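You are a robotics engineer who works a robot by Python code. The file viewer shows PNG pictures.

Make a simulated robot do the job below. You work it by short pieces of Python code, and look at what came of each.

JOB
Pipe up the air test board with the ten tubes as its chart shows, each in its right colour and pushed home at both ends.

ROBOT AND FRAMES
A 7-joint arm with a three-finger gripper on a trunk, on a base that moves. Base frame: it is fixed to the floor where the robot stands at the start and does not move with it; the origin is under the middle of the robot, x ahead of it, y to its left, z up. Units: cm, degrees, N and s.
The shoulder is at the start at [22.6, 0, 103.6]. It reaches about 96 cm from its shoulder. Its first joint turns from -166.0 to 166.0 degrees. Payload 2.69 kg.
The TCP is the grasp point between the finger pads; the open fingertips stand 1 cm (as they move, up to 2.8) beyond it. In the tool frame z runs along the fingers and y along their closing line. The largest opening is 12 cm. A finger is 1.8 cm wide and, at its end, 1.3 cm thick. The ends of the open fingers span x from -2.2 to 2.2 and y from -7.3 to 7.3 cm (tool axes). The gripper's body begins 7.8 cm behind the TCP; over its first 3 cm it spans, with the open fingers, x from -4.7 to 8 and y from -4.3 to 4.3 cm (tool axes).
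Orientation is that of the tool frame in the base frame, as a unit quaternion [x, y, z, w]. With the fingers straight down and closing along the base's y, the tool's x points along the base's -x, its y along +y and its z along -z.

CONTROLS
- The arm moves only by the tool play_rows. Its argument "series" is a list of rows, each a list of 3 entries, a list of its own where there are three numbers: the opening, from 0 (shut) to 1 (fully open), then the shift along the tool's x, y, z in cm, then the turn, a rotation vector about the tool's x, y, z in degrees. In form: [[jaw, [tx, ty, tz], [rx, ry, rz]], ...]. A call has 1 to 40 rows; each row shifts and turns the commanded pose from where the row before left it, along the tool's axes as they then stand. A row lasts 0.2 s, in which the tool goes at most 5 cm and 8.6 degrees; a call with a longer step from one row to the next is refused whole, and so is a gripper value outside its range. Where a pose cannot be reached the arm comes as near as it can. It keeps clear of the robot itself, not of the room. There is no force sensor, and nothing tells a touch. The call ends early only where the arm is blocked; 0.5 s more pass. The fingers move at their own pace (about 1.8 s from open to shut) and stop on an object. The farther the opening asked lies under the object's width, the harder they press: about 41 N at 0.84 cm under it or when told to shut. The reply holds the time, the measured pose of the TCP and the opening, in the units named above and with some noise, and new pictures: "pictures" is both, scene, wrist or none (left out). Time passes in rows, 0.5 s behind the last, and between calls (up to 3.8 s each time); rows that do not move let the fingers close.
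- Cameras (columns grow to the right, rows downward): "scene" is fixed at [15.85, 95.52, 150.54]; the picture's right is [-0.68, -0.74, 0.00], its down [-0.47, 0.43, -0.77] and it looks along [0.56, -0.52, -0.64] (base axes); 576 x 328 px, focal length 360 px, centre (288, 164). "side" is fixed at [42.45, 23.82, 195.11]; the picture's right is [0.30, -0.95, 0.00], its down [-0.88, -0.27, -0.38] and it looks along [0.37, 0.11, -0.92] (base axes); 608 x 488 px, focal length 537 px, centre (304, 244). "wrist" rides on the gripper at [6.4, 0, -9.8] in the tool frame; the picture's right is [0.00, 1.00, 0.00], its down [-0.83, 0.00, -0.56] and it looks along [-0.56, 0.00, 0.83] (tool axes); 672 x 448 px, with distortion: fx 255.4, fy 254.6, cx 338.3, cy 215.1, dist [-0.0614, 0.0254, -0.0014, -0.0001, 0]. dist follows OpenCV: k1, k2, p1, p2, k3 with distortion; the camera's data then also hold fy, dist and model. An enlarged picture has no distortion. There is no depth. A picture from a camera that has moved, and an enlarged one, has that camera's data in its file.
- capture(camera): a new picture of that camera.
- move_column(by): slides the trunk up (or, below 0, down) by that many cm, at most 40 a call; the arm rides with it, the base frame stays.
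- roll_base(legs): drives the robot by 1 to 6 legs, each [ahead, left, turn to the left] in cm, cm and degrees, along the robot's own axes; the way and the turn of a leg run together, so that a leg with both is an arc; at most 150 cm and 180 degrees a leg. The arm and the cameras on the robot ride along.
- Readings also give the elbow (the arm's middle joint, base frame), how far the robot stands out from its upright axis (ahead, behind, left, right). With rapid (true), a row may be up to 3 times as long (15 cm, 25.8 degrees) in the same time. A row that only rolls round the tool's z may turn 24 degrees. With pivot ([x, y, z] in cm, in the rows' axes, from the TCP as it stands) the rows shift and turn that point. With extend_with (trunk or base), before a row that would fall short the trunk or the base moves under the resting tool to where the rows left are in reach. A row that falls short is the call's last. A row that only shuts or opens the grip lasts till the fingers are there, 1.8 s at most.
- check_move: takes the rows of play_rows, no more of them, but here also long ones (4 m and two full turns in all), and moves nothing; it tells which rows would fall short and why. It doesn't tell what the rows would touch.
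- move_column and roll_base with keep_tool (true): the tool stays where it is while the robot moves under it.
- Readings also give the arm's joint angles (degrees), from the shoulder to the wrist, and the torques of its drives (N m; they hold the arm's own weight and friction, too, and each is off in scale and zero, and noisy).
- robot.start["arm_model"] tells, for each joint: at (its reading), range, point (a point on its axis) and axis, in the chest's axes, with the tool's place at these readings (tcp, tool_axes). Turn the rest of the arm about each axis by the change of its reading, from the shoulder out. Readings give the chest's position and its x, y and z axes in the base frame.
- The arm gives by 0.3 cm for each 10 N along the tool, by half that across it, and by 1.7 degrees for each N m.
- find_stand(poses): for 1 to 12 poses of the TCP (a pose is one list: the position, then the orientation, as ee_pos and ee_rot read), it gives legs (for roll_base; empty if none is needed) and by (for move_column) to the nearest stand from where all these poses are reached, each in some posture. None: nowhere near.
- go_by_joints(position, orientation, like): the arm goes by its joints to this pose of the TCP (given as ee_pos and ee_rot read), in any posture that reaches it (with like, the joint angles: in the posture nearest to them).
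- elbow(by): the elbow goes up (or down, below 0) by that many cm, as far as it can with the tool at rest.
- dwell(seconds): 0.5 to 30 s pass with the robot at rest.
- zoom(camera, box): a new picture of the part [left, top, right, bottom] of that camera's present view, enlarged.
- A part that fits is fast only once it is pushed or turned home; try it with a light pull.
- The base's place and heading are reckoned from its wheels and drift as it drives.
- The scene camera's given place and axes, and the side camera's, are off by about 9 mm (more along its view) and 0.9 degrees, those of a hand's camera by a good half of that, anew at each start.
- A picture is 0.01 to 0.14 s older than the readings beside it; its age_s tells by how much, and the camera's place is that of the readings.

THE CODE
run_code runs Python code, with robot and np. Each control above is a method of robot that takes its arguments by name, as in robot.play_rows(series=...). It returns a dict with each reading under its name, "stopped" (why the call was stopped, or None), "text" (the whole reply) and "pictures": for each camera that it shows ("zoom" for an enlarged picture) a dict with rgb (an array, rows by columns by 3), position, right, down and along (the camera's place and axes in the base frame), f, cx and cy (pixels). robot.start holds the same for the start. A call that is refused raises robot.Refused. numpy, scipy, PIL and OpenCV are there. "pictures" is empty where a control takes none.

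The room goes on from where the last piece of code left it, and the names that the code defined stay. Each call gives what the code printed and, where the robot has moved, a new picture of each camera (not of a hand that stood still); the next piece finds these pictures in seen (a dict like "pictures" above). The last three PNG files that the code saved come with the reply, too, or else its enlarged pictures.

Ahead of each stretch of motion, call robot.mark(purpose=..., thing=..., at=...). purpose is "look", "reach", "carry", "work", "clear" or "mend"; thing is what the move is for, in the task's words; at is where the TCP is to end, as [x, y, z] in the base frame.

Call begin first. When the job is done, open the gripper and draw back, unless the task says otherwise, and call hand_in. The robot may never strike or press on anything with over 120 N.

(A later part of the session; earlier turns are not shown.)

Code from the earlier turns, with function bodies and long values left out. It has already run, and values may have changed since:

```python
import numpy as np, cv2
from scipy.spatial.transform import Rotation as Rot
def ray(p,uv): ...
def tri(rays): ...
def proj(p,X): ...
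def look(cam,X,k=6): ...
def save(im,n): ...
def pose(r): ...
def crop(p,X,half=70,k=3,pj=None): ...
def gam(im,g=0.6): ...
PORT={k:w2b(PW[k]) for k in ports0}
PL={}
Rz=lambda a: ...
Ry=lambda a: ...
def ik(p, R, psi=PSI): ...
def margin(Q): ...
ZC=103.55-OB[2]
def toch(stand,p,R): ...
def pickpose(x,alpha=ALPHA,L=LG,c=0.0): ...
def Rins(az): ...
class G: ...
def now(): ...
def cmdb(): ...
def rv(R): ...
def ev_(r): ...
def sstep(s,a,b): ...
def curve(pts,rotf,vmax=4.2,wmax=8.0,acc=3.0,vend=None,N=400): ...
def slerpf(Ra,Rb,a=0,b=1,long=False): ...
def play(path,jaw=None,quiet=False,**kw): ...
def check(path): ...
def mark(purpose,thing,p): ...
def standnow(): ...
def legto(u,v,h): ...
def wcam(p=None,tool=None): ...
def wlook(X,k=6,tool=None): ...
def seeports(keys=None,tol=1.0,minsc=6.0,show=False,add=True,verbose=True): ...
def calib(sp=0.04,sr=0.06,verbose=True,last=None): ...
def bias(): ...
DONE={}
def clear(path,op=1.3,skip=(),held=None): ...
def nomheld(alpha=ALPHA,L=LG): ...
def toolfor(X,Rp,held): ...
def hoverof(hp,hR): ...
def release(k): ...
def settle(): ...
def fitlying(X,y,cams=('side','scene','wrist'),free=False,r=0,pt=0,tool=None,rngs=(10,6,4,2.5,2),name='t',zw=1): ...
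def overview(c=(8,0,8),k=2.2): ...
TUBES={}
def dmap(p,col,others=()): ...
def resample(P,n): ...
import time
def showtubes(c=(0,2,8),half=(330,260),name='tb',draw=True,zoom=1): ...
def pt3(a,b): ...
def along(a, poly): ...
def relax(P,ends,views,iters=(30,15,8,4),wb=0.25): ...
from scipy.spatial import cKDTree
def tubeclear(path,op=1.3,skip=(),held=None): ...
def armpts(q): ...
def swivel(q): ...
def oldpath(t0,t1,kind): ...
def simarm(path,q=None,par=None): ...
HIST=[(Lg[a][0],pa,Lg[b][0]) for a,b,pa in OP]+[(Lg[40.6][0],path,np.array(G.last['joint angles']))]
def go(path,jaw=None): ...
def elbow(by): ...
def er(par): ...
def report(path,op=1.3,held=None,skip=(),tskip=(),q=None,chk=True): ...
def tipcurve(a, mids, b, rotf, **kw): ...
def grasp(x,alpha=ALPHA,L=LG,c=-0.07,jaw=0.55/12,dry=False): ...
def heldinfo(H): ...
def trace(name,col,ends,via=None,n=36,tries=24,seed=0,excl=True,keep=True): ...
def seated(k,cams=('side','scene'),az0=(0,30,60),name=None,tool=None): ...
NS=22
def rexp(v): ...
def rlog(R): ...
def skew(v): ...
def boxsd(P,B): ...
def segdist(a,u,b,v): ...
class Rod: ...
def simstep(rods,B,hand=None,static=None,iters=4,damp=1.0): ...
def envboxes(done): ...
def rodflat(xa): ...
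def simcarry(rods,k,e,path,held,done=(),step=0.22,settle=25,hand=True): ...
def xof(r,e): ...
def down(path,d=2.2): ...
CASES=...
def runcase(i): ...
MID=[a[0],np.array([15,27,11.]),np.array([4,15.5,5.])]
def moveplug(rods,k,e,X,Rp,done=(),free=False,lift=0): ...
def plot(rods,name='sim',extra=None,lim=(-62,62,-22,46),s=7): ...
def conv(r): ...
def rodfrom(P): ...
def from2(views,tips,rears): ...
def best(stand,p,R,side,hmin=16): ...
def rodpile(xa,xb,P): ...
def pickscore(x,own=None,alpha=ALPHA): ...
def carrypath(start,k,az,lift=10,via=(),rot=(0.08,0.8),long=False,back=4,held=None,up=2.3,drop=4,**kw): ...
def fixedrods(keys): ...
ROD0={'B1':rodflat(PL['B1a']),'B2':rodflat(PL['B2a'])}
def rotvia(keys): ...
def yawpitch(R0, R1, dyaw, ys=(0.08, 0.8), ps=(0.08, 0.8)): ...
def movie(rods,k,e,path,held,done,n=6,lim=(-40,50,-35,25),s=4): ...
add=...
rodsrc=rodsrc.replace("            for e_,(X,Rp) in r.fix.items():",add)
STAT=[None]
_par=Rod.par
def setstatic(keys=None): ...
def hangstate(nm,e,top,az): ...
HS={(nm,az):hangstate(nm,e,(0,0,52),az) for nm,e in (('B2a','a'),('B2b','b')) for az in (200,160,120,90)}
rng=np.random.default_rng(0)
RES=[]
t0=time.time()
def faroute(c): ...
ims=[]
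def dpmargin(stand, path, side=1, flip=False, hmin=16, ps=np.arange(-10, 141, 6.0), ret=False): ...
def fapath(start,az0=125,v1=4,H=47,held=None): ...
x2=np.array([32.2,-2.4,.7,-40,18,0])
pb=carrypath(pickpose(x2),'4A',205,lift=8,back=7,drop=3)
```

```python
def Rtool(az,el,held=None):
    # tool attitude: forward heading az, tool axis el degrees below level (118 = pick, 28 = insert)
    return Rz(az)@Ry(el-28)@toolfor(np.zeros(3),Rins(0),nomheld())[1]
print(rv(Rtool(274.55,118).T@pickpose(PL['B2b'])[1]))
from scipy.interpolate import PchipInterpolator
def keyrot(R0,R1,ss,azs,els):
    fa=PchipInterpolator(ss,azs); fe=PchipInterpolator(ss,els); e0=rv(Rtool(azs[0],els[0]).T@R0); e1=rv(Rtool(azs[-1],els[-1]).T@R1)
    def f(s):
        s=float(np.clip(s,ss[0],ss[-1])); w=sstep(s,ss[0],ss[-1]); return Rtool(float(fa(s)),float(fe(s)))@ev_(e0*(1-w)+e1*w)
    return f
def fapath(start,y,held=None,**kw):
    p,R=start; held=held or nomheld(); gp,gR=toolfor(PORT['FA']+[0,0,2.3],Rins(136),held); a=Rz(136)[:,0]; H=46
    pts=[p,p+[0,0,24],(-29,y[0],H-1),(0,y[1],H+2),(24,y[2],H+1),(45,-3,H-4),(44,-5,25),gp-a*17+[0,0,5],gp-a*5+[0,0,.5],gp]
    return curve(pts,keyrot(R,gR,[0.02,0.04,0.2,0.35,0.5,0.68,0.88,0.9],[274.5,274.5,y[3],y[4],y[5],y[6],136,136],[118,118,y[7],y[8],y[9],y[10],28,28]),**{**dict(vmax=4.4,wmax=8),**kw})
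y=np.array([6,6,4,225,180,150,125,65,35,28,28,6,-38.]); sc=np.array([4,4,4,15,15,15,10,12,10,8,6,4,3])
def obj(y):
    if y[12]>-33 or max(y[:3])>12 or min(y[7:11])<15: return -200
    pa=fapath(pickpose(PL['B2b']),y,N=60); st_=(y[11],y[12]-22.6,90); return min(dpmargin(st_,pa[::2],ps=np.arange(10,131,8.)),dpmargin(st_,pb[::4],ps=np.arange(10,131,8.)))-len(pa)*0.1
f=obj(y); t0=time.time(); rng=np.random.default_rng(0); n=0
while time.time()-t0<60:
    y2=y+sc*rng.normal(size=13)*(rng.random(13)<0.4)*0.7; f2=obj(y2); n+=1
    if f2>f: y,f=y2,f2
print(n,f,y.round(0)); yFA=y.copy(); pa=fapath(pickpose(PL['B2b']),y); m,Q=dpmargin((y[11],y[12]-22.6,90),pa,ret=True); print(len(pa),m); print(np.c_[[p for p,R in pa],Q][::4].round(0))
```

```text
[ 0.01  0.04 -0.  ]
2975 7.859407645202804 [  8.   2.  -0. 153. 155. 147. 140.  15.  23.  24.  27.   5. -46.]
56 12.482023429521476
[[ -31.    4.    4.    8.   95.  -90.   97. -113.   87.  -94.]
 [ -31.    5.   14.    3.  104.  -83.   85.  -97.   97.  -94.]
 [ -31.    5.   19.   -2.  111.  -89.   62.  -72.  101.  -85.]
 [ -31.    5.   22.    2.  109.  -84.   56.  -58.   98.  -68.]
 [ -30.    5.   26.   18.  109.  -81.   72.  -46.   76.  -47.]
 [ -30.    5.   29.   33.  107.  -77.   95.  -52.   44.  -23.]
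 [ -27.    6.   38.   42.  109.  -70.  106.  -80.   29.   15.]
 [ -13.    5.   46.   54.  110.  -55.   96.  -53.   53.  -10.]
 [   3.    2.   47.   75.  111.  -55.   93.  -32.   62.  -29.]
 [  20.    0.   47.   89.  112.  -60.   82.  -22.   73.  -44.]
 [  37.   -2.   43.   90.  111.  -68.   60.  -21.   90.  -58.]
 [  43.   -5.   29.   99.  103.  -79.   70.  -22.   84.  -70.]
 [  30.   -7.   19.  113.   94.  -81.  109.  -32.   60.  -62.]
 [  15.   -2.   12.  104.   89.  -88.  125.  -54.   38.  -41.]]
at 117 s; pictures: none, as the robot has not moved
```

```python
def fapath(start,y,held=None,**kw):
    p,R=start; held=held or nomheld(); gp,gR=toolfor(PORT['FA']+[0,0,2.3],Rins(136),held); a=Rz(136)[:,0]; H=45
    pts=[p,p+[0,-2,22],(-31,y[0],H-1),(0,y[1],H+3),(24,y[2],H+1),(45,-3,H-4),(44,-5,25),gp-a*17+[0,0,5],gp-a*5+[0,0,.5],gp]
    return curve(pts,keyrot(R,gR,[0.01,0.025,0.14,0.27,0.42,0.68,0.88,0.9],[274.5,274.5,y[3],y[4],y[5],y[6],136,136],[118,118,y[7],y[8],y[9],y[10],28,28]),**{**dict(vmax=4.6,wmax=8.2),**kw})
y=np.array([4,3,0,215,160,145,138,75,30,28,28,5,-45.])
def obj(y):
    if y[12]>-33 or max(y[:3])>10 or min(y[7:11])<20: return -200
    pa=fapath(pickpose(PL['B2b']),y,N=80); st_=(y[11],y[12]-22.6,90); m=min(dpmargin(st_,pa[::2],ps=np.arange(10,131,8.)),dpmargin(st_,pb[::4],ps=np.arange(10,131,8.)))
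    return min(m,11)-len(pa)*0.3-0.02*(np.abs(np.diff(np.r_[274,y[3:7],136])).sum()+np.abs(np.diff(np.r_[118,y[7:11],28])).sum())
f=obj(y); t0=time.time()
while time.time()-t0<50:
    y2=y+sc*rng.normal(size=13)*(rng.random(13)<0.4)*0.5; f2=obj(y2)
    if f2>f: y,f=y2,f2
yFA=y.copy(); pa=fapath(pickpose(PL['B2b']),y); m,Q=dpmargin((y[11],y[12]-22.6,90),pa,ret=True); print(y.round(0),len(pa),m); print(np.c_[[p for p,R in pa],Q][::4].round(0))
rs=[ROD0['B2'].copy(),ROD0['B1'].copy()]; ims=movie(rs,0,'b',down(pa),nomheld(),DONE,n=10,lim=(-62,55,-25,30),s=3); save(np.vstack([np.hstack(ims[:5]),np.hstack(ims[5:])]),'sim'); print(xof(rs[0],'a'))
```

```text
[  6.   1.   3. 215. 168. 158. 138.  70.  31.  28.  28.   4. -47.] 49 11.531033992916221
[[ -31.    4.    4.    9.   95.  -90.   98. -113.   87.  -95.]
 [ -31.    4.   14.    4.  103.  -83.   84.  -95.   98.  -92.]
 [ -31.    3.   20.    0.  112.  -88.   63.  -69.  101.  -81.]
 [ -31.    3.   26.    5.  112.  -82.   57.  -55.   99.  -62.]
 [ -29.    4.   34.   19.  112.  -72.   67.  -47.   84.  -41.]
 [ -23.    4.   42.   37.  110.  -60.   85.  -50.   65.  -20.]
 [  -7.    3.   47.   58.  109.  -52.   88.  -42.   69.  -23.]
 [  11.    2.   47.   75.  110.  -55.   80.  -32.   77.  -37.]
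 [  29.    1.   45.   85.  112.  -65.   66.  -25.   85.  -51.]
 [  43.   -3.   36.   90.  109.  -78.   54.  -21.   92.  -68.]
 [  35.   -7.   22.  108.   96.  -80.   94.  -28.   69.  -66.]
 [  19.   -5.   13.  109.   90.  -86.  122.  -45.   45.  -51.]
 [  11.    2.   10.   94.   88.  -90.  122.  -63.   34.  -33.]]
[ 32.45  -1.38   0.66 -37.66  19.05  28.86]
at 117 s; pictures: sim.png
```

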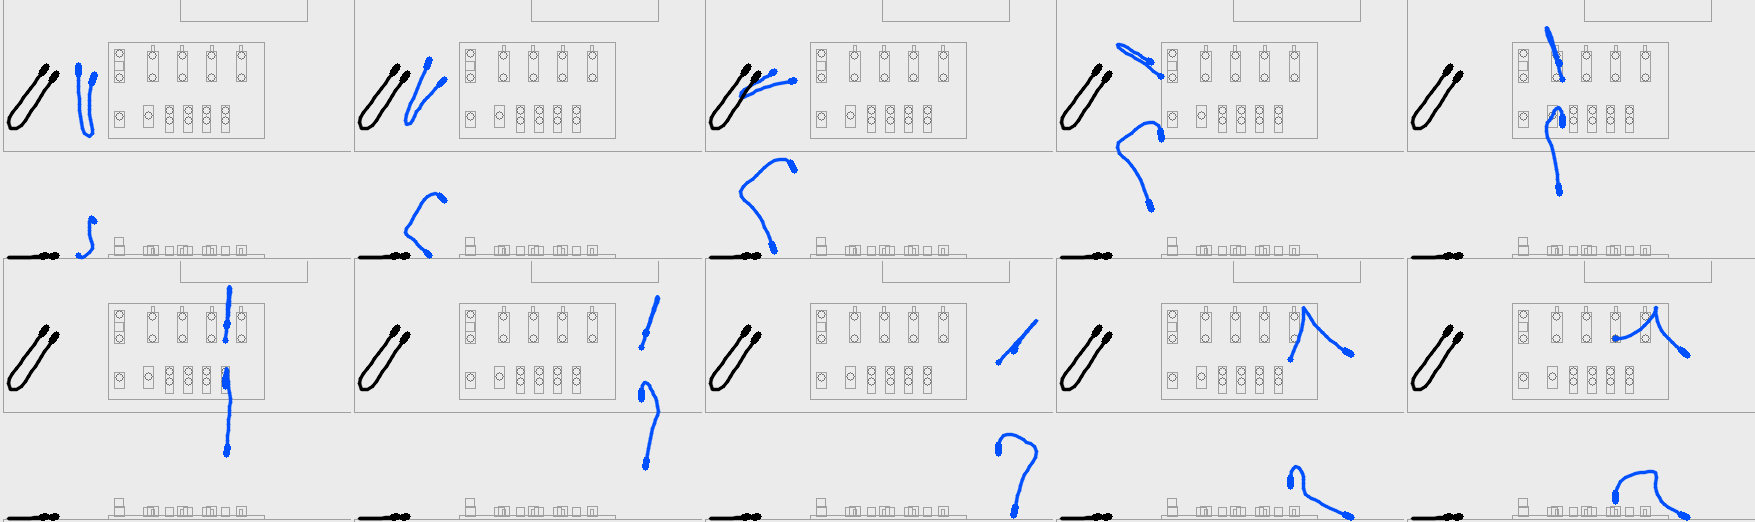

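```python
p,R=cmdb(); path=curve([p,p-R[:,2]*4+[0,0,1],p-R[:,2]*5+[0,0,7]],slerpf(R,Rz(8)@Ry(0)@R,0.2,1),vmax=3); report(path,2.7)
G.thing='black tube, plug in valve 2 B'; release('2B'); play(path)
def drive(u,v,h,purpose,thing,at):
    mark(purpose,thing,at); r=robot.roll_base(legs=[legto(u,v,h)]); G.last=r; G.cmd=pose(r); G.stand+=1; G.tau0=np.array(r['joint torques'])
    if r['stopped']: print(r['text'])
    print('stand',standnow(),'tcp',now()[0])
    v=seeports(tol=2.0,keys=[k for k in PORT if k not in DONE],verbose=False); print(v and v['keys'])
    if v and v['obs']: calib(last=14); print('stand',standnow())
G.thing='blue tube, plug for FEED A'
drive(4,-69,90,'reach',G.thing,pickpose(PL['B2b'])[0])
```

```text
rows 7 every row is in reach
 env 0.52B 0.92B 2.7 4.4 5.9 6.9 7.3
 tubes 1.1K1 1.3K1 2.5 4.2 5.6 6.4 6.6
 arm to tubes 16.3 env (16.4, '4B') margin 3.0 q end [ -31.  118.  -98.  113. -118.  111.  122.] elbow 38
 arm to tubes 16.1 env (16.3, '4B') margin 0.0 q end [ -30.  114.  -95.  113. -121.  115.  120.] elbow 36
t 119.2 tcp [  1.22 -17.28  17.11] err [-0.08  0.08 -0.03] [-0.38 -0.16 -0.24] open 2.74 q [ -31.  118.  -98.  112. -117.  111.  122.] tau [-0.5  15.21  6.8  -1.34 -1.11  1.34 -0.14] stop None
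stand [  5.07 -68.55  89.08   0.83] tcp [-43.8  -22.28  17.15]
['IN', 'OUT', 'GB', 'GA', 'AIR', 'P']
mount [-0.01  0.31  0.08 -0.88 -0.28 -0.27] sd [0.02 0.03 0.02 0.02 0.03 0.04] corr [-0.33 -0.21 -0.15  0.61] rms 0.55 last dev [-0.   -0.    0.01  0.   -0.02 -0.  ]
stand [  4.39 -68.99  89.43   0.82]
at 123 s; pictures: scene, wrist, side, 781_zoom.png, 782_zoom.png, 783_zoom.png
```

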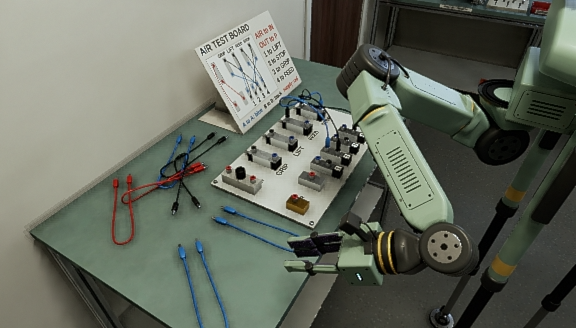

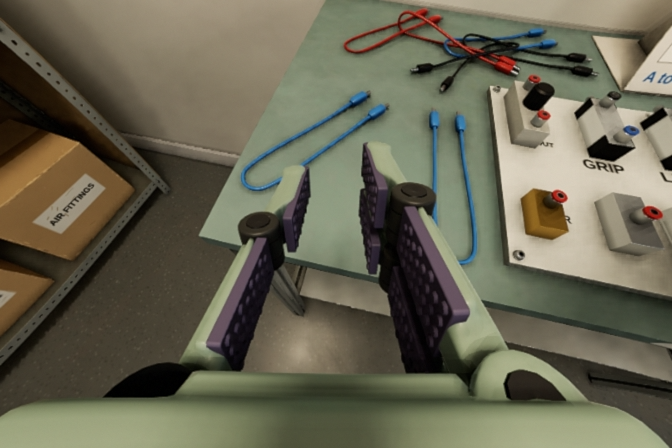

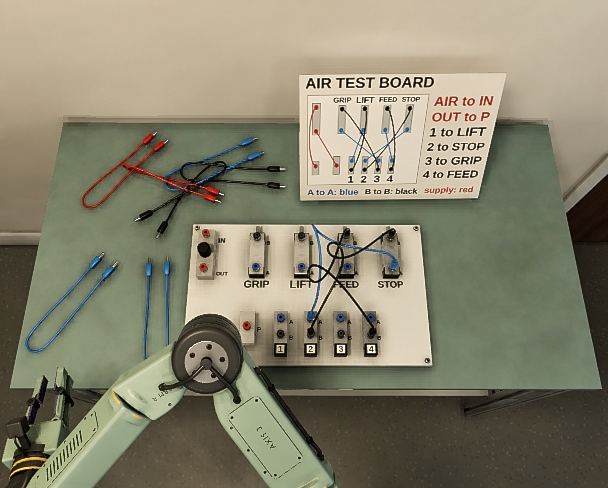

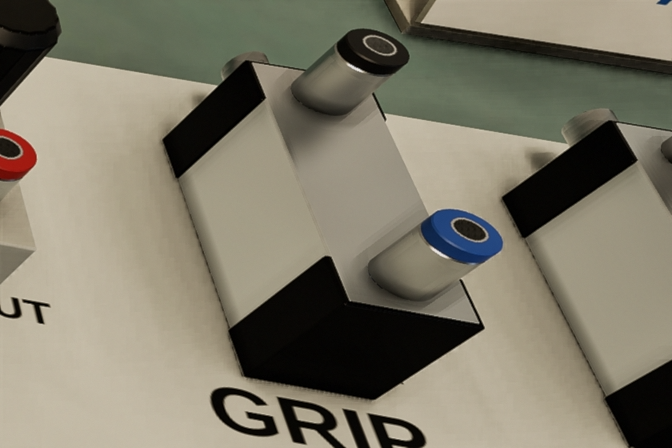

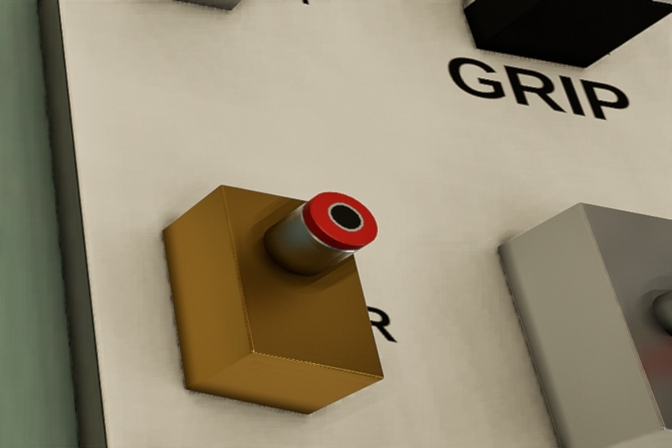

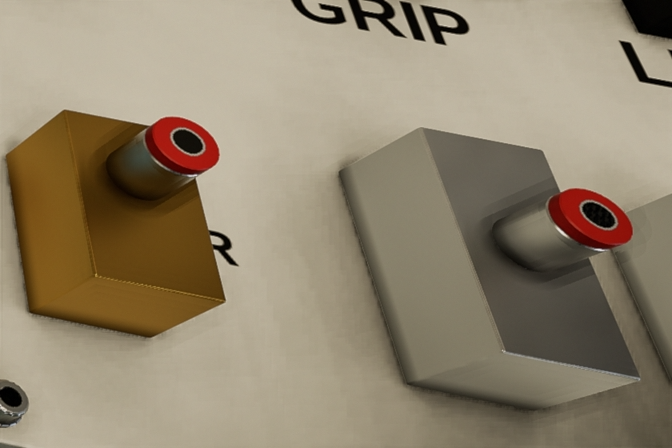

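```python
hp,hR=pickpose(PL['B2b']); hov=hoverof(hp,hR); p,R=cmdb()
for lg in (False,True):
    path=curve([p,(p+hov)/2+[-2,0,5],hov-hR[:,2]*3+[0,0,4],hov],slerpf(R,hR,0,0.88,lg),vmax=4,wmax=8.2)
    Q=simarm(path); print(lg,len(path),Q[-1].round(0),margin(Q).min())
    if margin(Q).min()>-1 and abs(Q[-1,6]+95)<30: break
report(path,2.7); assert 'every row' in check(path)
mark('reach',G.thing,hp); go(path); HIST.append(G.lastmove)
T=settle(); x=fitlying(PL['B2b'][:3],PL['B2b'][3],tool=T)
pa=fapath(pickpose(x),yFA); report(pa,held=nomheld())
```

```text
False 27 [   4.  118. -107.   98.  -93.   69.  -90.] 4.490819632083074
rows 27 every row is in reach
 env 13.9 13.9 13.9 13.9 13.8 13.4 13.0 12.7 12.4 12.2 11.9 11.7 11.5 11.3 11.2 10.9 10.6 10.4 10.1 9.9 9.6 9.2 8.5 7.0 5.0 3.3 2.7
 tubes 44.1 43.1 41.5 39.8 38.5 37.5 36.7 36.0 35.1 34.3 33.8 33.1 32.6 31.9 31.2 30.6 29.9 29.5 29.4 29.1 28.9 28.7 28.6 28.0 26.8 26.4 26.4
 arm to tubes 14.9 env (17.9, 'AIR') margin 2.0 q end [   4.  118. -107.   98.  -92.   68.  -90.] elbow 38
 arm to tubes 14.7 env (17.9, 'AIR') margin 4.0 q end [   4.  118. -107.   98.  -93.   69.  -90.] elbow 38
t 129.1 tcp [-30.99   4.02   6.1 ] err [ 0.02  0.15 -0.08] [ 0.16 -0.01  0.01] open 2.74 q [   7.  105.  -95.   98. -104.   81.  -92.] tau [ 0.14 17.21  8.24 -0.28 -0.84  0.06 -0.09] stop None
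swivel, elbow h [76. 31.]
pnp [0.18 0.12 0.1  0.06 0.04 0.05] res 0.011996168973479984
plug [-31.23   6.81   0.65  94.45   0.    -0.  ] hand off [ 0.08  0.08 -0.06] sd [0.01 0.01 0.   0.14 0.1  0.1 ] rms 0.38
rows 49 every row is in reach
 env 0.8table 3.1 5.6 6.2 7.2 8.0 8.7 9.6 10.6 11.8 13.1 14.6 16.4 18.4 20.3 22.2 24.1 26.0 27.8 29.7 31.5 33.3 34.7 36.2 36.9 36.2 36.0 35.4 34.9 34.1 33.4 32.9 32.7 33.0 33.4 33.5 32.4 28.0 23.9 20.5 17.8 14.6 11.4 8.3 5.9 3.9 2.4 1.0FA 0.9FA
 tubes 26.1 26.4 26.7 27.3 27.8 28.0 28.0 28.0 27.9 27.8 27.6 27.6 27.7 28.0 28.2 28.2 28.1 28.0 28.0 27.8 27.6 27.5 27.4 27.4 26.1 25.1 24.9 24.9 25.1 25.9 27.3 29.0 30.9 32.2 33.3 33.8 33.0 30.6 27.2 23.5 19.9 16.5 12.7 8.6 5.7 3.0 1.9B3 1.4B3 1.2B3
 arm to tubes 8.3 env (8.2, 'table') margin 11.0 q end [ 86.  55. -68. 124. -90.  67. -20.] elbow 2
 arm to tubes 8.7 env (12.0, 'table') margin 9.0 q end [ 91.  69. -79. 124. -82.  52. -22.] elbow 10
at 129 s; pictures: scene, wrist, side, t.png
```

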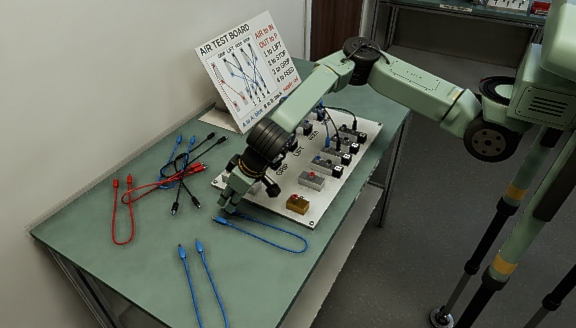

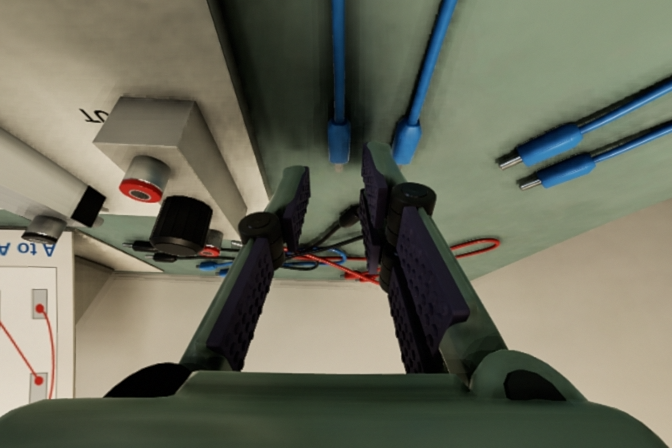

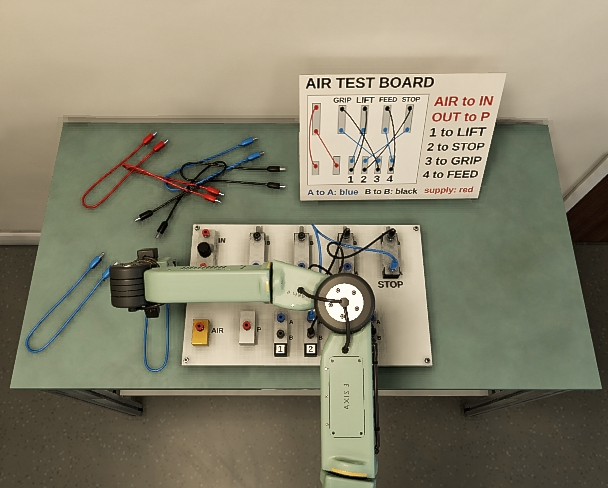

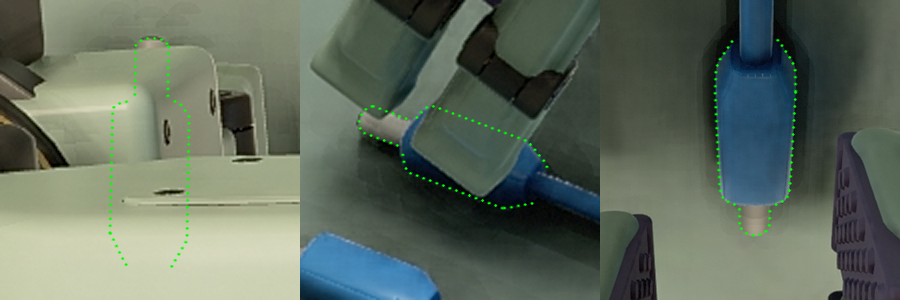

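```python
from scipy.spatial.transform import Slerp
def retime(path,start=None,vmax=4.6,wmax=8.2,acc=3.0):
    L=[start or cmdb()]+list(path); P=np.array([p for p,R in L]); Rs=Rot.from_matrix(np.array([R for p,R in L]))
    da=np.degrees((Rs[:-1].inv()*Rs[1:]).magnitude()); c=np.r_[0,np.cumsum(np.sqrt((np.linalg.norm(np.diff(P,axis=0),axis=1)/vmax)**2+(da/wmax)**2)+1e-6)]; T=c[-1]
    m=max(int(np.ceil(T+acc)) if T>acc else int(np.ceil(2*np.sqrt(T*acc))),2); tt=np.arange(m)+.5; w=np.minimum(1,np.minimum(tt,m-tt)/acc); w=np.minimum(np.cumsum(w)/w.sum()*T,T)
    RR=Slerp(c,Rs)(w).as_matrix(); return [(np.array([np.interp(x,c,P[:,i]) for i in range(3)]),R) for x,R in zip(w,RR)]
grasp(x); assert 1.1<G.last['opening']<1.5
pa=fapath(cmdb(),yFA,G.held); i=int(np.argmax([p[0] for p,R in pa])); print(i,pa[i][0])
p1=retime(pa[:i]); print(len(p1),check(p1)); assert len(p1)<40 and 'every row' in check(p1)
mark('carry','blue tube, plug to FEED A',pa[-1][0]); go(p1); rest=pa[i:]
overview((30,0,18),1.6)
```

```text
t 131.4 tcp [-31.23   4.26   3.67] err [0.02 0.15 0.03] [ 0.26  0.13 -0.14] open 1.28 q [   6.  103.  -97.   98. -106.   80.  -91.] tau [ 0.06 17.01  7.98 -0.56 -0.75  0.17 -0.16] stop None
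37 [43.49 -4.2  31.76]
39 every row is in reach
t 139.5 tcp [43.19 -3.23 36.17] err [ 0.02  0.   -0.02] [0.09 0.33 0.15] open 1.28 q [ 80.  90. -39.  58. -58. 104. -50.] tau [-0.23 21.39  5.09  3.62  1.44 -0.98 -0.24] stop None
swivel, elbow h [137.  25.]
at 140 s; pictures: scene, wrist, side, g.png, v1.png, v2.png
```

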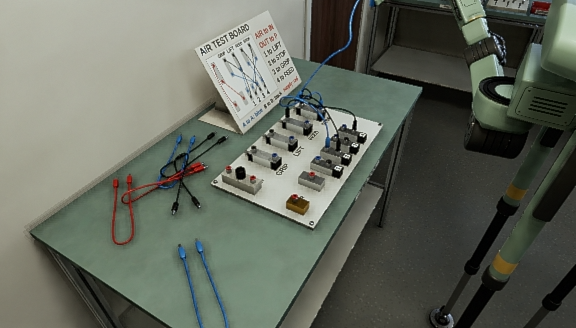

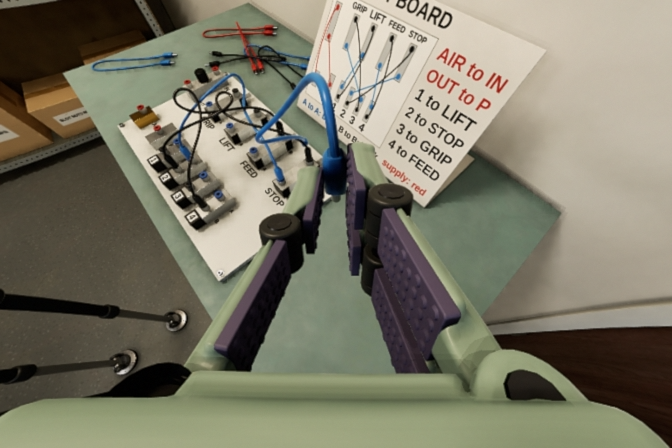

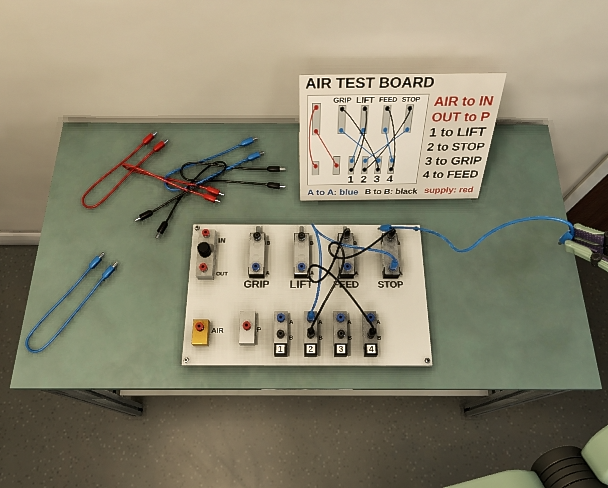

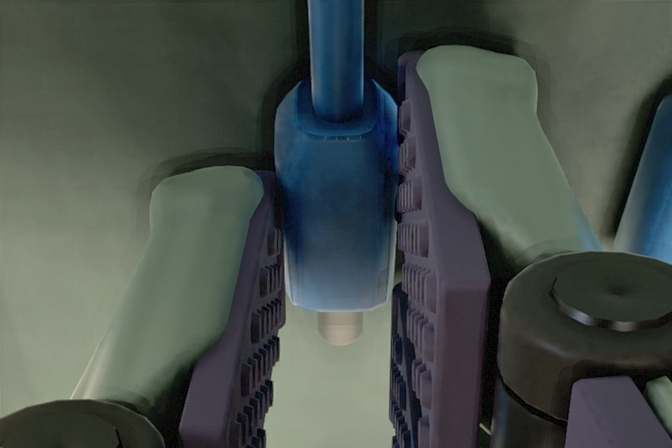

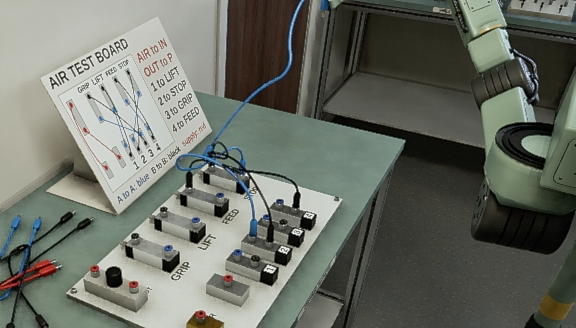

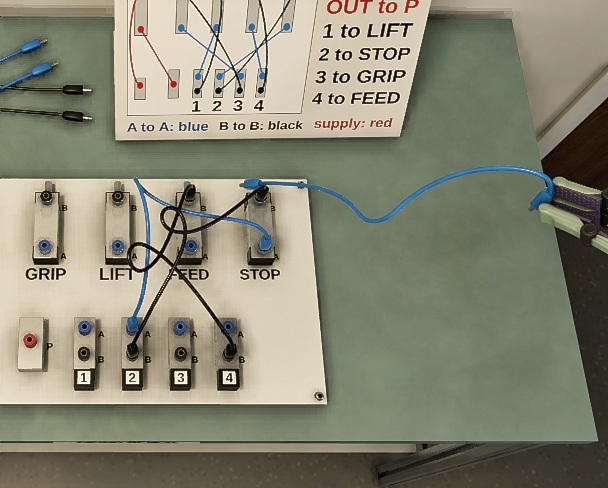

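```python
c=np.array([17,10,13.]); V=[crop(look(k,c),c,110,3) for k in ('side','scene')]; save(np.hstack([gam(v['rgb'],.8) for v in V]),'t'); save(gam(wlook(c,6)['rgb'],.8),'t2')
save(robot.capture(camera='side')['pictures']['side']['rgb'],'t3')
```

```text
at 140 s; pictures: t.png, t2.png, t3.png
```

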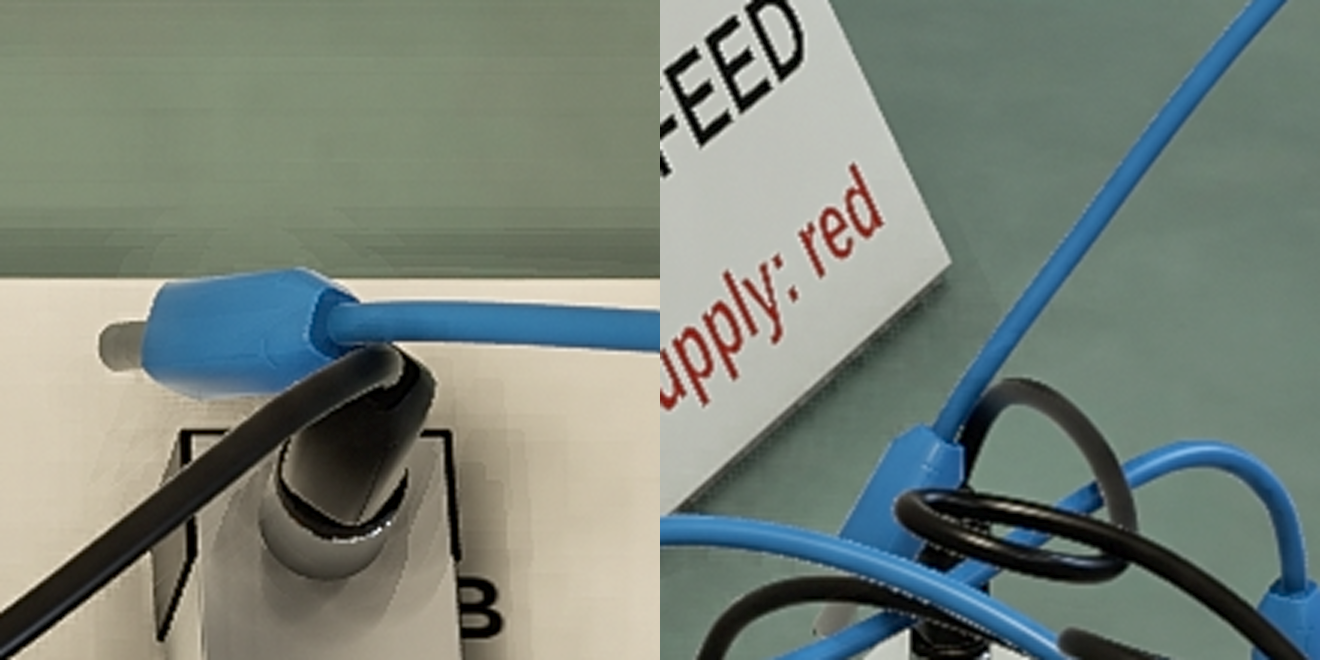

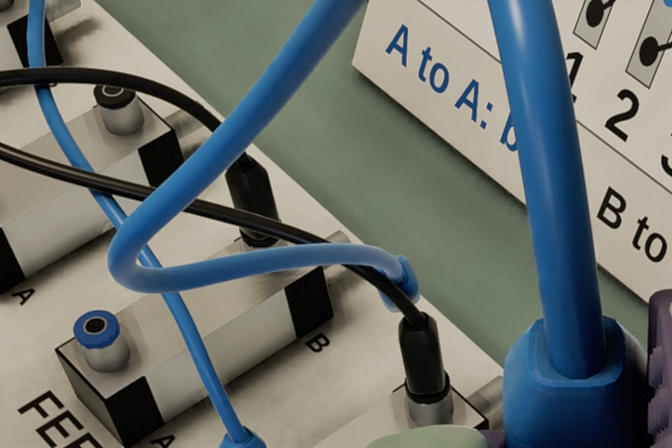

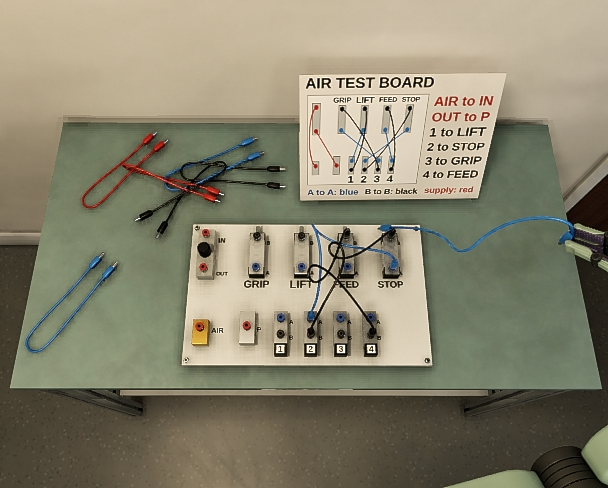

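```python
p,R=cmdb(); tR=toolfor(np.zeros(3),Rins(112),G.held)[1]
path=curve([p,np.array([42,3,39.]),np.array([42,8,42.])],slerpf(R,tR,0,0.9),vmax=2.2); report(path,held=G.held); assert 'every row' in check(path)
mark('mend','blue tube, free its caught plug',path[-1][0]); go(path)
overview((30,5,18),1.6)
```

```text
rows 10 every row is in reach
 env 32.4 32.5 32.8 33.2 32.8 31.8 30.8 29.9 29.4 29.2
 tubes 33.0 33.0 33.0 33.2 33.6 34.0 34.7 35.2 35.6 35.7
 arm to tubes 30.9 env (25.5, 'table') margin 12.0 q end [ 76.  97. -43.  63. -73.  81. -28.] elbow 29
 arm to tubes 30.3 env (25.4, 'table') margin 11.0 q end [ 73.  95. -38.  63. -78.  84. -27.] elbow 28
t 142.1 tcp [41.88  8.03 41.95] err [-0.12  0.03 -0.05] [-0.23  0.06 -0.28] open 1.28 q [ 76.  98. -44.  63. -72.  80. -28.] tau [ 0.53 19.75  5.93  2.91  0.96 -1.66 -0.13] stop None
swivel, elbow h [128.  29.]
at 143 s; pictures: scene, wrist, side, v1.png, v2.png
```

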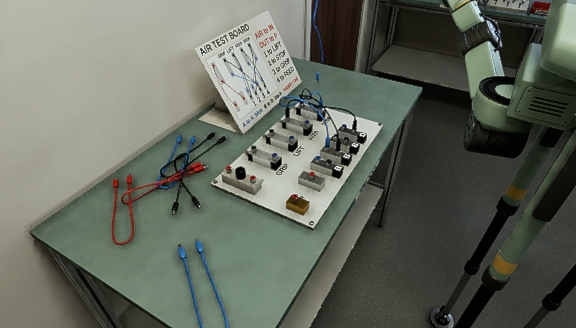

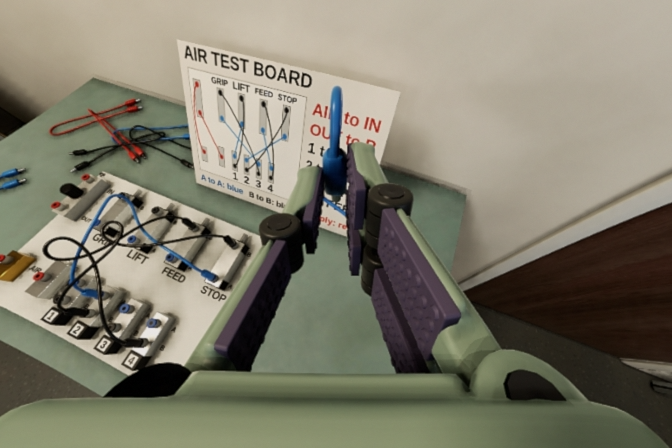

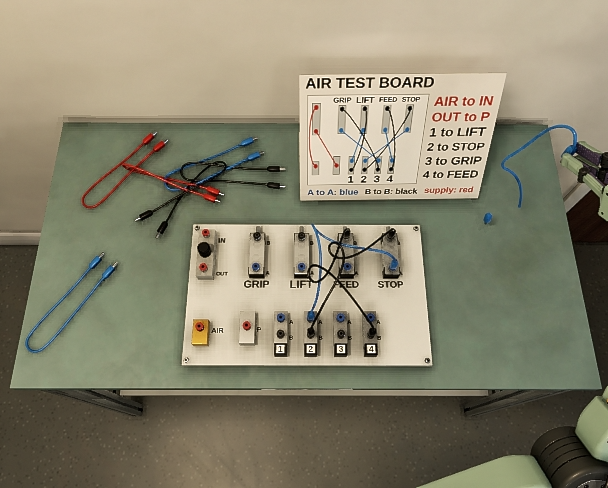

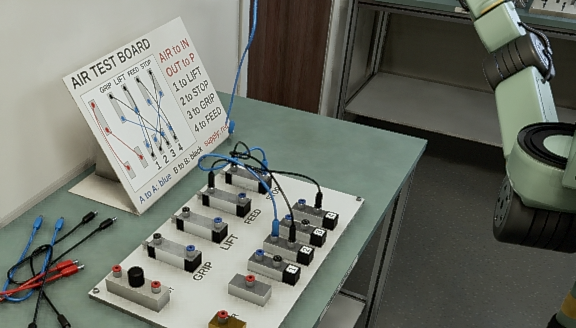

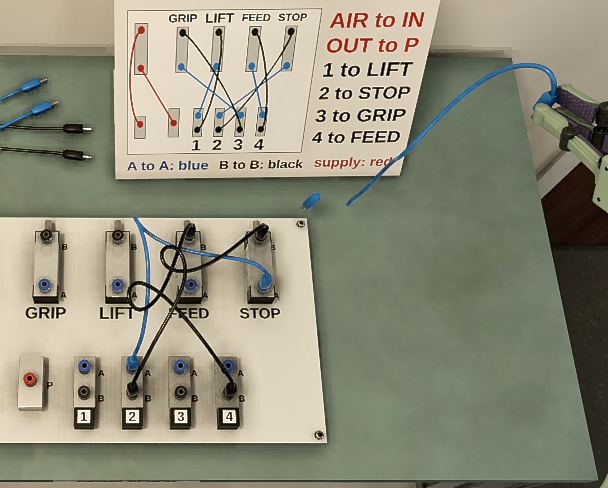

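```python
a=robot.capture(camera='side')['pictures']['side']; b=robot.capture(camera='scene')['pictures']['scene']; 
za=look('side',np.array([44,12,22.]),2.6); zb_=look('scene',np.array([42,12,18.]),2.4); save(za['rgb'],'v1'); save(gam(zb_['rgb'],.8),'v2'); save(gam(robot.capture(camera='wrist')['pictures']['wrist']['rgb'],.8),'v3')
```

```text
at 149 s; pictures: v1.png, v2.png, v3.png
```

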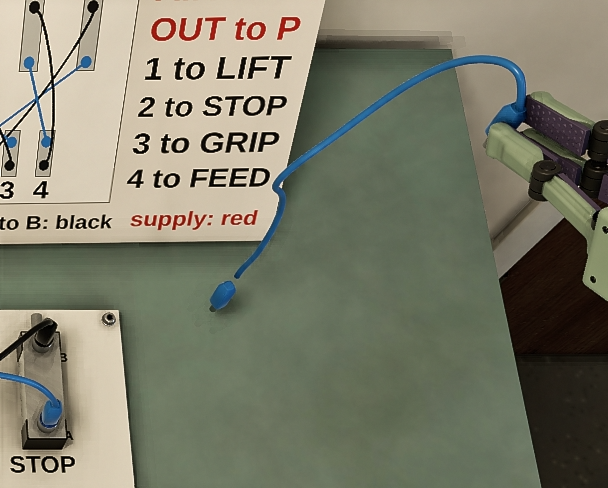

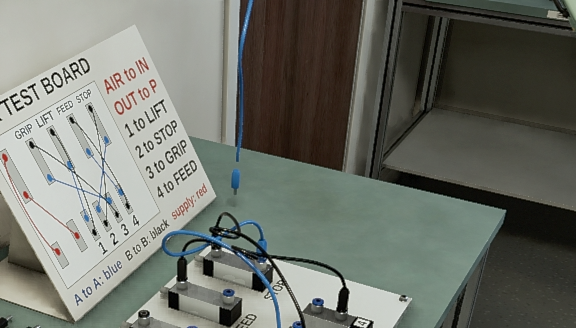

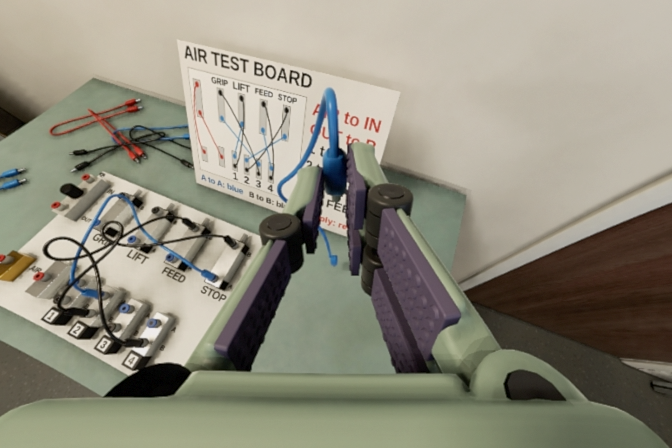

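```python
za=look('side',np.array([44,12,22.]),2.6); zb_=look('scene',np.array([42,12,18.]),2.4); save(za['rgb'],'v1'); save(gam(zb_['rgb'],.8),'v2')
wv=wcam(robot.capture(camera='wrist')['pictures']['wrist']); save(gam(wv['rgb'],.8),'v3')
print(tri([ray(za,(211,310)),ray(zb_,(236,194))]),tri([ray(za,(276,187)),ray(wv,(281,195))]))
```

```text
(array([32.43, 14.61,  6.37]), [0.8831317834233084, 0.8831317834232991]) (array([31.95, 14.78, 26.25]), [0.38819623930881714, 0.3881962393088161])
at 153 s; pictures: v1.png, v2.png, v3.png
```

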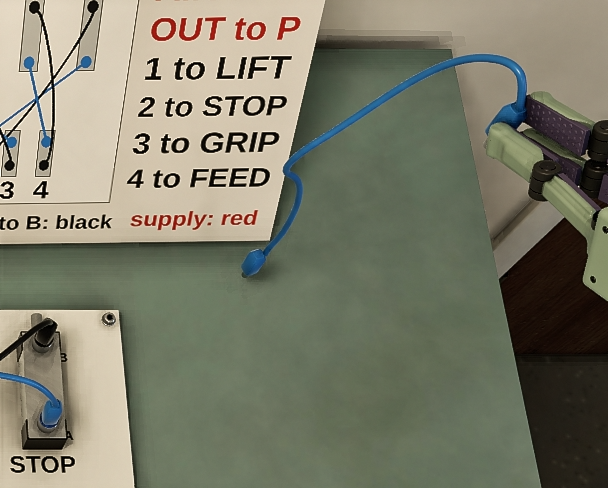

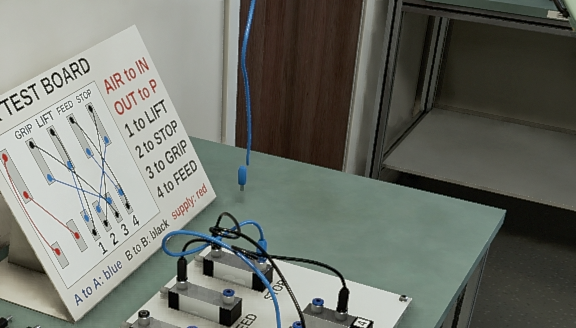

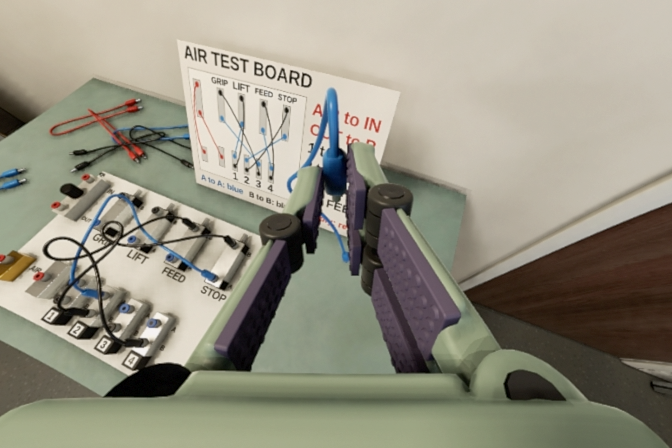

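```python
HANGPATH=p1+path; hang_obs=(np.array([34.5,16,6.8]),np.array([32.5,15,26.]))
def runhang():
    r=ROD0['B2'].copy(); s=STAT[0]; STAT[0]=None; simcarry([r],0,'b',HANGPATH[:24:2]+[(HANGPATH[-1][0]*[0,0,1]+[-24,4,4],HANGPATH[-1][1])],nomheld(),settle=5)
    r.p0+=HANGPATH[-1][0]-[-24,4,HANGPATH[-1][0][2]+4]; r.fix={'b':r.plug('b')}; B=envboxes(())
    for i in range(60): simstep([r],B,iters=3,damp=.3)
    STAT[0]=s; return r
STAT[0]=None
for EI,mp,st_ in [(1750,6,1),(1750,20,1),(1750,40,1),(4000,40,1),(4000,80,1),(1750,15,.6)]:
    Rod.par.update(EI=EI,mp=mp,set=st_,gj=.8); r=runhang(); N=r.nodes(); print(EI,mp,st_,xof(r,'a').round(1),N[12].round(1),N[:,2].max().round(1))
```

```text
1750 6 1 [  45.2   12.6   16.8 -154.8   66.5    1. ] [57.4 18.3 37.4] 45.5
1750 20 1 [  47.6   14.1   10.7 -145.5   81.1    6.2] [55.4 18.8 33.4] 44.7
1750 40 1 [  47.8   14.6    6.7 -126.9   86.8   18.3] [53.  18.7 30.2] 44.0
4000 40 1 [  49.8   14.5   18.8 -156.3   78.4    0.7] [58.4 18.3 41.4] 46.4
4000 80 1 [  50.    14.5   11.  -144.8   85.2   12.3] [56.7 17.6 34.3] 44.7
1750 15 0.6 [  49.1   14.7    8.1 -149.1   83.3    0.6] [54.1 17.8 32.3] 44.7
at 153 s; pictures: none, as the robot has not moved
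```

```python
Rod.par.update(EI=1750,gj=.8,mp=6,mu=.45,set=1.0)
za=look('side',np.array([44,12,22.]),2.6); wv=wlook(np.array([37,14,28.]),1.6); zb_=look('scene',np.array([42,12,18.]),2.4)
tp,tR=now(); a=tp+tR@(G.held[0]-3*G.held[1][:,0])
views=[(p,dmap(p,'B',[TUBES['B3']])) for p in (za,wv,zb_)]; bestP=None
for du in (-2,0,2):
    for dv in (-2,0,2):
        b=np.array([35+du,16+dv,10.]); P=resample(np.array([a,a+[-.5,1.5,3],a+[-2,4.5,3.5],a+[-4,6.5,-1],(34,16,33),(32.5,15,26),(35,14.5,22),b+[0,0,5],b]),36)
        P,c=relax(P,((a,np.array([0,0,1.])),(b,np.array([0,0,1.]))),views,iters=(20,10,5))
        if bestP is None or c<bestP[1]: bestP=(P,c)
P=bestP[0]; print(bestP[1],P[::3].round(1).tolist()); ims=[]
for p in (za,wv,zb_):
    im=gam(p['rgb'],.8).copy()
    for q in proj(p,P): cv2.circle(im,tuple(q.round().astype(int)),2,(255,255,0),-1)
    ims.append(cv2.copyMakeBorder(im,0,488-im.shape[0],0,0,0))
save(np.hstack(ims),'t'); PH=P
```

```text
8.870647117990602 [[40.8, 10.7, 42.6], [39.8, 12.8, 44.3], [38.9, 14.9, 41.4], [38.5, 16.4, 38.0], [36.5, 16.1, 34.8], [34.5, 15.4, 31.7], [32.9, 15.4, 28.4], [34.0, 15.9, 24.9], [36.1, 16.4, 21.9], [37.3, 17.0, 18.4], [38.2, 17.1, 14.8], [35.9, 15.9, 12.2]]
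at 158 s; pictures: t.png
```

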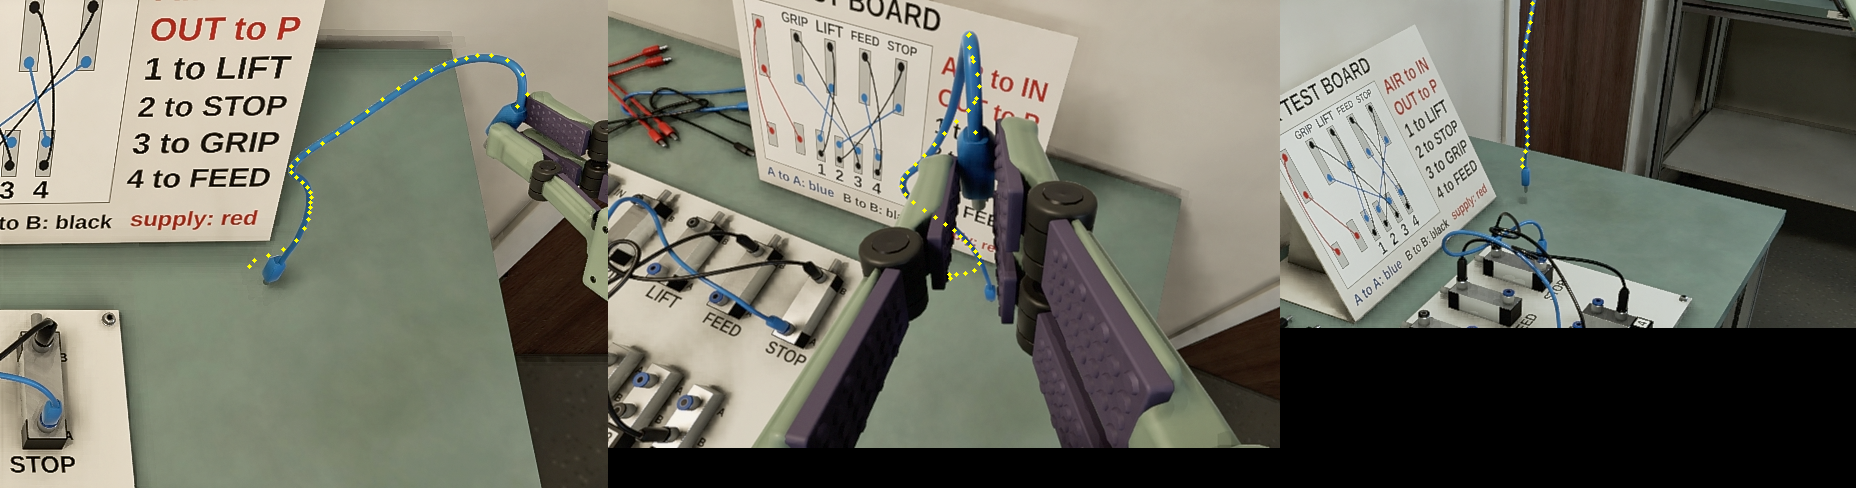

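```python
print(tri([ray(za,(273,268)),ray(zb_,(244,178)),ray(wv,(382,293))]))
rodsrc=rodsrc.replace("m=np.where(ISPLUG,par['mp']/9,1.0)","m=np.where(ISPLUG,par['mp']/9,par.get('w',1.0))")
_par=Rod.par; exec(rodsrc); Rod.par=_par; STAT[0]=None
def hangrod(az=112,face=(40.8,10.7,39.6)):
    f=np.array(face); a=Rz(az)[:,0]; s=Rz(az)[:,1]; t=f+[0,0,3]
    P=resample(np.array([t,t+[0,0,2],t+a*2+[0,0,4],t+a*5+[0,0,3],t+a*7+[0,0,-3],t+a*7+s*3+[0,0,-11],t+a*7+[0,0,-17],t+a*7+[0,0,-30]]),NS+1)
    T=np.vstack([[0,0,1.],np.diff(P,axis=0),[0,0,-1.]]); T/=np.linalg.norm(T,axis=1)[:,None]; R=[Rins(az)]; 
    for q in T[1:]:
        x=-R[-1][:,0]; ax=np.cross(x,q); R.append(rexp(ax/(np.linalg.norm(ax)+1e-9)*np.arccos(np.clip(x@q,-1,1)))@R[-1])
    r=Rod(np.zeros(3),np.array(R[::-1])); r.p0+=f-r.nodes()[-1]; r.fix={'b':r.plug('b')}; B=envboxes(())[:1]-[0,0,0,0,30,30]
    for i in range(80): simstep([r],B,iters=3,damp=.2)
    return r
for w,mp,gj in [(1,20,.8),(1,40,.8),(1,70,.8),(.4,40,.8),(.4,70,.8),(.4,110,.8),(1,40,.3),(2,20,.8)]:
    Rod.par.update(EI=1750,w=w,mp=mp,gj=gj); r=hangrod(); N=r.nodes(); print(w,mp,gj,'plug centre',((N[0]+N[1])/2).round(1),'mid',N[12].round(1),'top',N[N[:,2].argmax()].round(1))
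```

```text
(array([39.08, 17.65,  5.73]), [0.6085424687907481, 0.2028285333069488, 0.4803991959482286])
1 20 0.8 plug centre [47.8 14.  12.3] mid [55.5 18.2 33.6] top [43.7 12.1 44.7]
1 40 0.8 plug centre [46.9 15.8  8.2] mid [50.8 21.  30.3] top [43.4 13.  44. ]
1 70 0.8 plug centre [41.1 18.3  4.9] mid [36.8 20.8 27.5] top [40.7 12.4 43.6]
0.4 40 0.8 plug centre [49.5 15.2 11.9] mid [55.4 18.7 33.9] top [43.6 12.2 44.8]
0.4 70 0.8 plug centre [45.7 17.7  6.9] mid [46.7 22.7 29.3] top [42.8 13.7 43.8]
0.4 110 0.8 plug centre [37.8 17.4  3.7] mid [34.  15.8 26.5] top [40.  12.3 43.5]
1 40 0.3 plug centre [38.8 18.7  8.1] mid [38.4 24.2 30.1] top [40.  14.1 44. ]
2 20 0.8 plug centre [44.8 15.3  6.9] mid [44.5 23.  28.5] top [41.6 12.2 43.7]
at 158 s; pictures: none, as the robot has not moved
```

```python
rng=np.random.default_rng(2); res=[]; t0=time.time()
while time.time()-t0<170:
    par=dict(EI=1750,gj=rng.uniform(.25,1.1),mp=rng.uniform(35,100),w=rng.uniform(.3,1.6),mu=float(np.exp(rng.uniform(np.log(.04),np.log(.7)))),set=1.0); Rod.par.update(par); e=0; o=[]
    for i in range(3):
        r,x,P=runcase(i); ob=CASES[i][3]; d=np.linalg.norm(x[:2]-ob[:2])+abs((x[3]-ob[2]+180)%360-180)/8+np.linalg.norm(P[9:14]-MID[i],axis=1).min()*.6; e+=d; o.append(round(d,1))
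    res.append((e,par,o,x[:4]))
res.sort(key=lambda r:r[0]); print(len(res))
for e,par,o,x in res[:8]+res[-3:]: print(round(e,1),{k:round(v,2) for k,v in par.items()},np.array(o),x.round(0))
```

```text
49
12.4 {'EI': 1750, 'gj': 0.84, 'mp': 57.04, 'w': 0.98, 'mu': 0.07, 'set': 1.0} [2.7 4.4 5.3] [ 29.  10.   1. -20.]
15.3 {'EI': 1750, 'gj': 0.86, 'mp': 47.52, 'w': 1.01, 'mu': 0.09, 'set': 1.0} [2.8 5.1 7.5] [ 32.   8.   1. -20.]
15.7 {'EI': 1750, 'gj': 0.79, 'mp': 58.41, 'w': 1.21, 'mu': 0.05, 'set': 1.0} [2.6 6.6 6.5] [ 29.  11.   1. -21.]
16.5 {'EI': 1750, 'gj': 0.76, 'mp': 82.36, 'w': 0.54, 'mu': 0.05, 'set': 1.0} [8.4 4.3 3.8] [ 29.  13.   1. -10.]
20.8 {'EI': 1750, 'gj': 0.75, 'mp': 84.78, 'w': 0.83, 'mu': 0.07, 'set': 1.0} [3.8 7.5 9.6] [ 29.  10.   1. -30.]
21.8 {'EI': 1750, 'gj': 0.47, 'mp': 54.4, 'w': 1.36, 'mu': 0.05, 'set': 1.0} [ 3.1 10.2  8.5] [ 30.  12.   1. -25.]
22.0 {'EI': 1750, 'gj': 0.88, 'mp': 92.34, 'w': 0.45, 'mu': 0.07, 'set': 1.0} [ 8.3 10.5  3.3] [30. 12.  1. -5.]
22.0 {'EI': 1750, 'gj': 0.62, 'mp': 54.65, 'w': 1.1, 'mu': 0.09, 'set': 1.0} [3.2 9.8 9.1] [ 30.  11.   1. -28.]
76.3 {'EI': 1750, 'gj': 0.69, 'mp': 79.04, 'w': 0.94, 'mu': 0.55, 'set': 1.0} [ 7.3 26.3 42.7] [ 41.  -2.   1. -59.]
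76.5 {'EI': 1750, 'gj': 0.67, 'mp': 75.32, 'w': 0.96, 'mu': 0.59, 'set': 1.0} [ 7.3 26.4 42.8] [ 41.  -2.   1. -59.]
77.6 {'EI': 1750, 'gj': 0.26, 'mp': 54.28, 'w': 0.31, 'mu': 0.43, 'set': 1.0} [13.6 21.8 42.2] [ 40.  -1.   1. -62.]
at 158 s; pictures: none, as the robot has not moved
```

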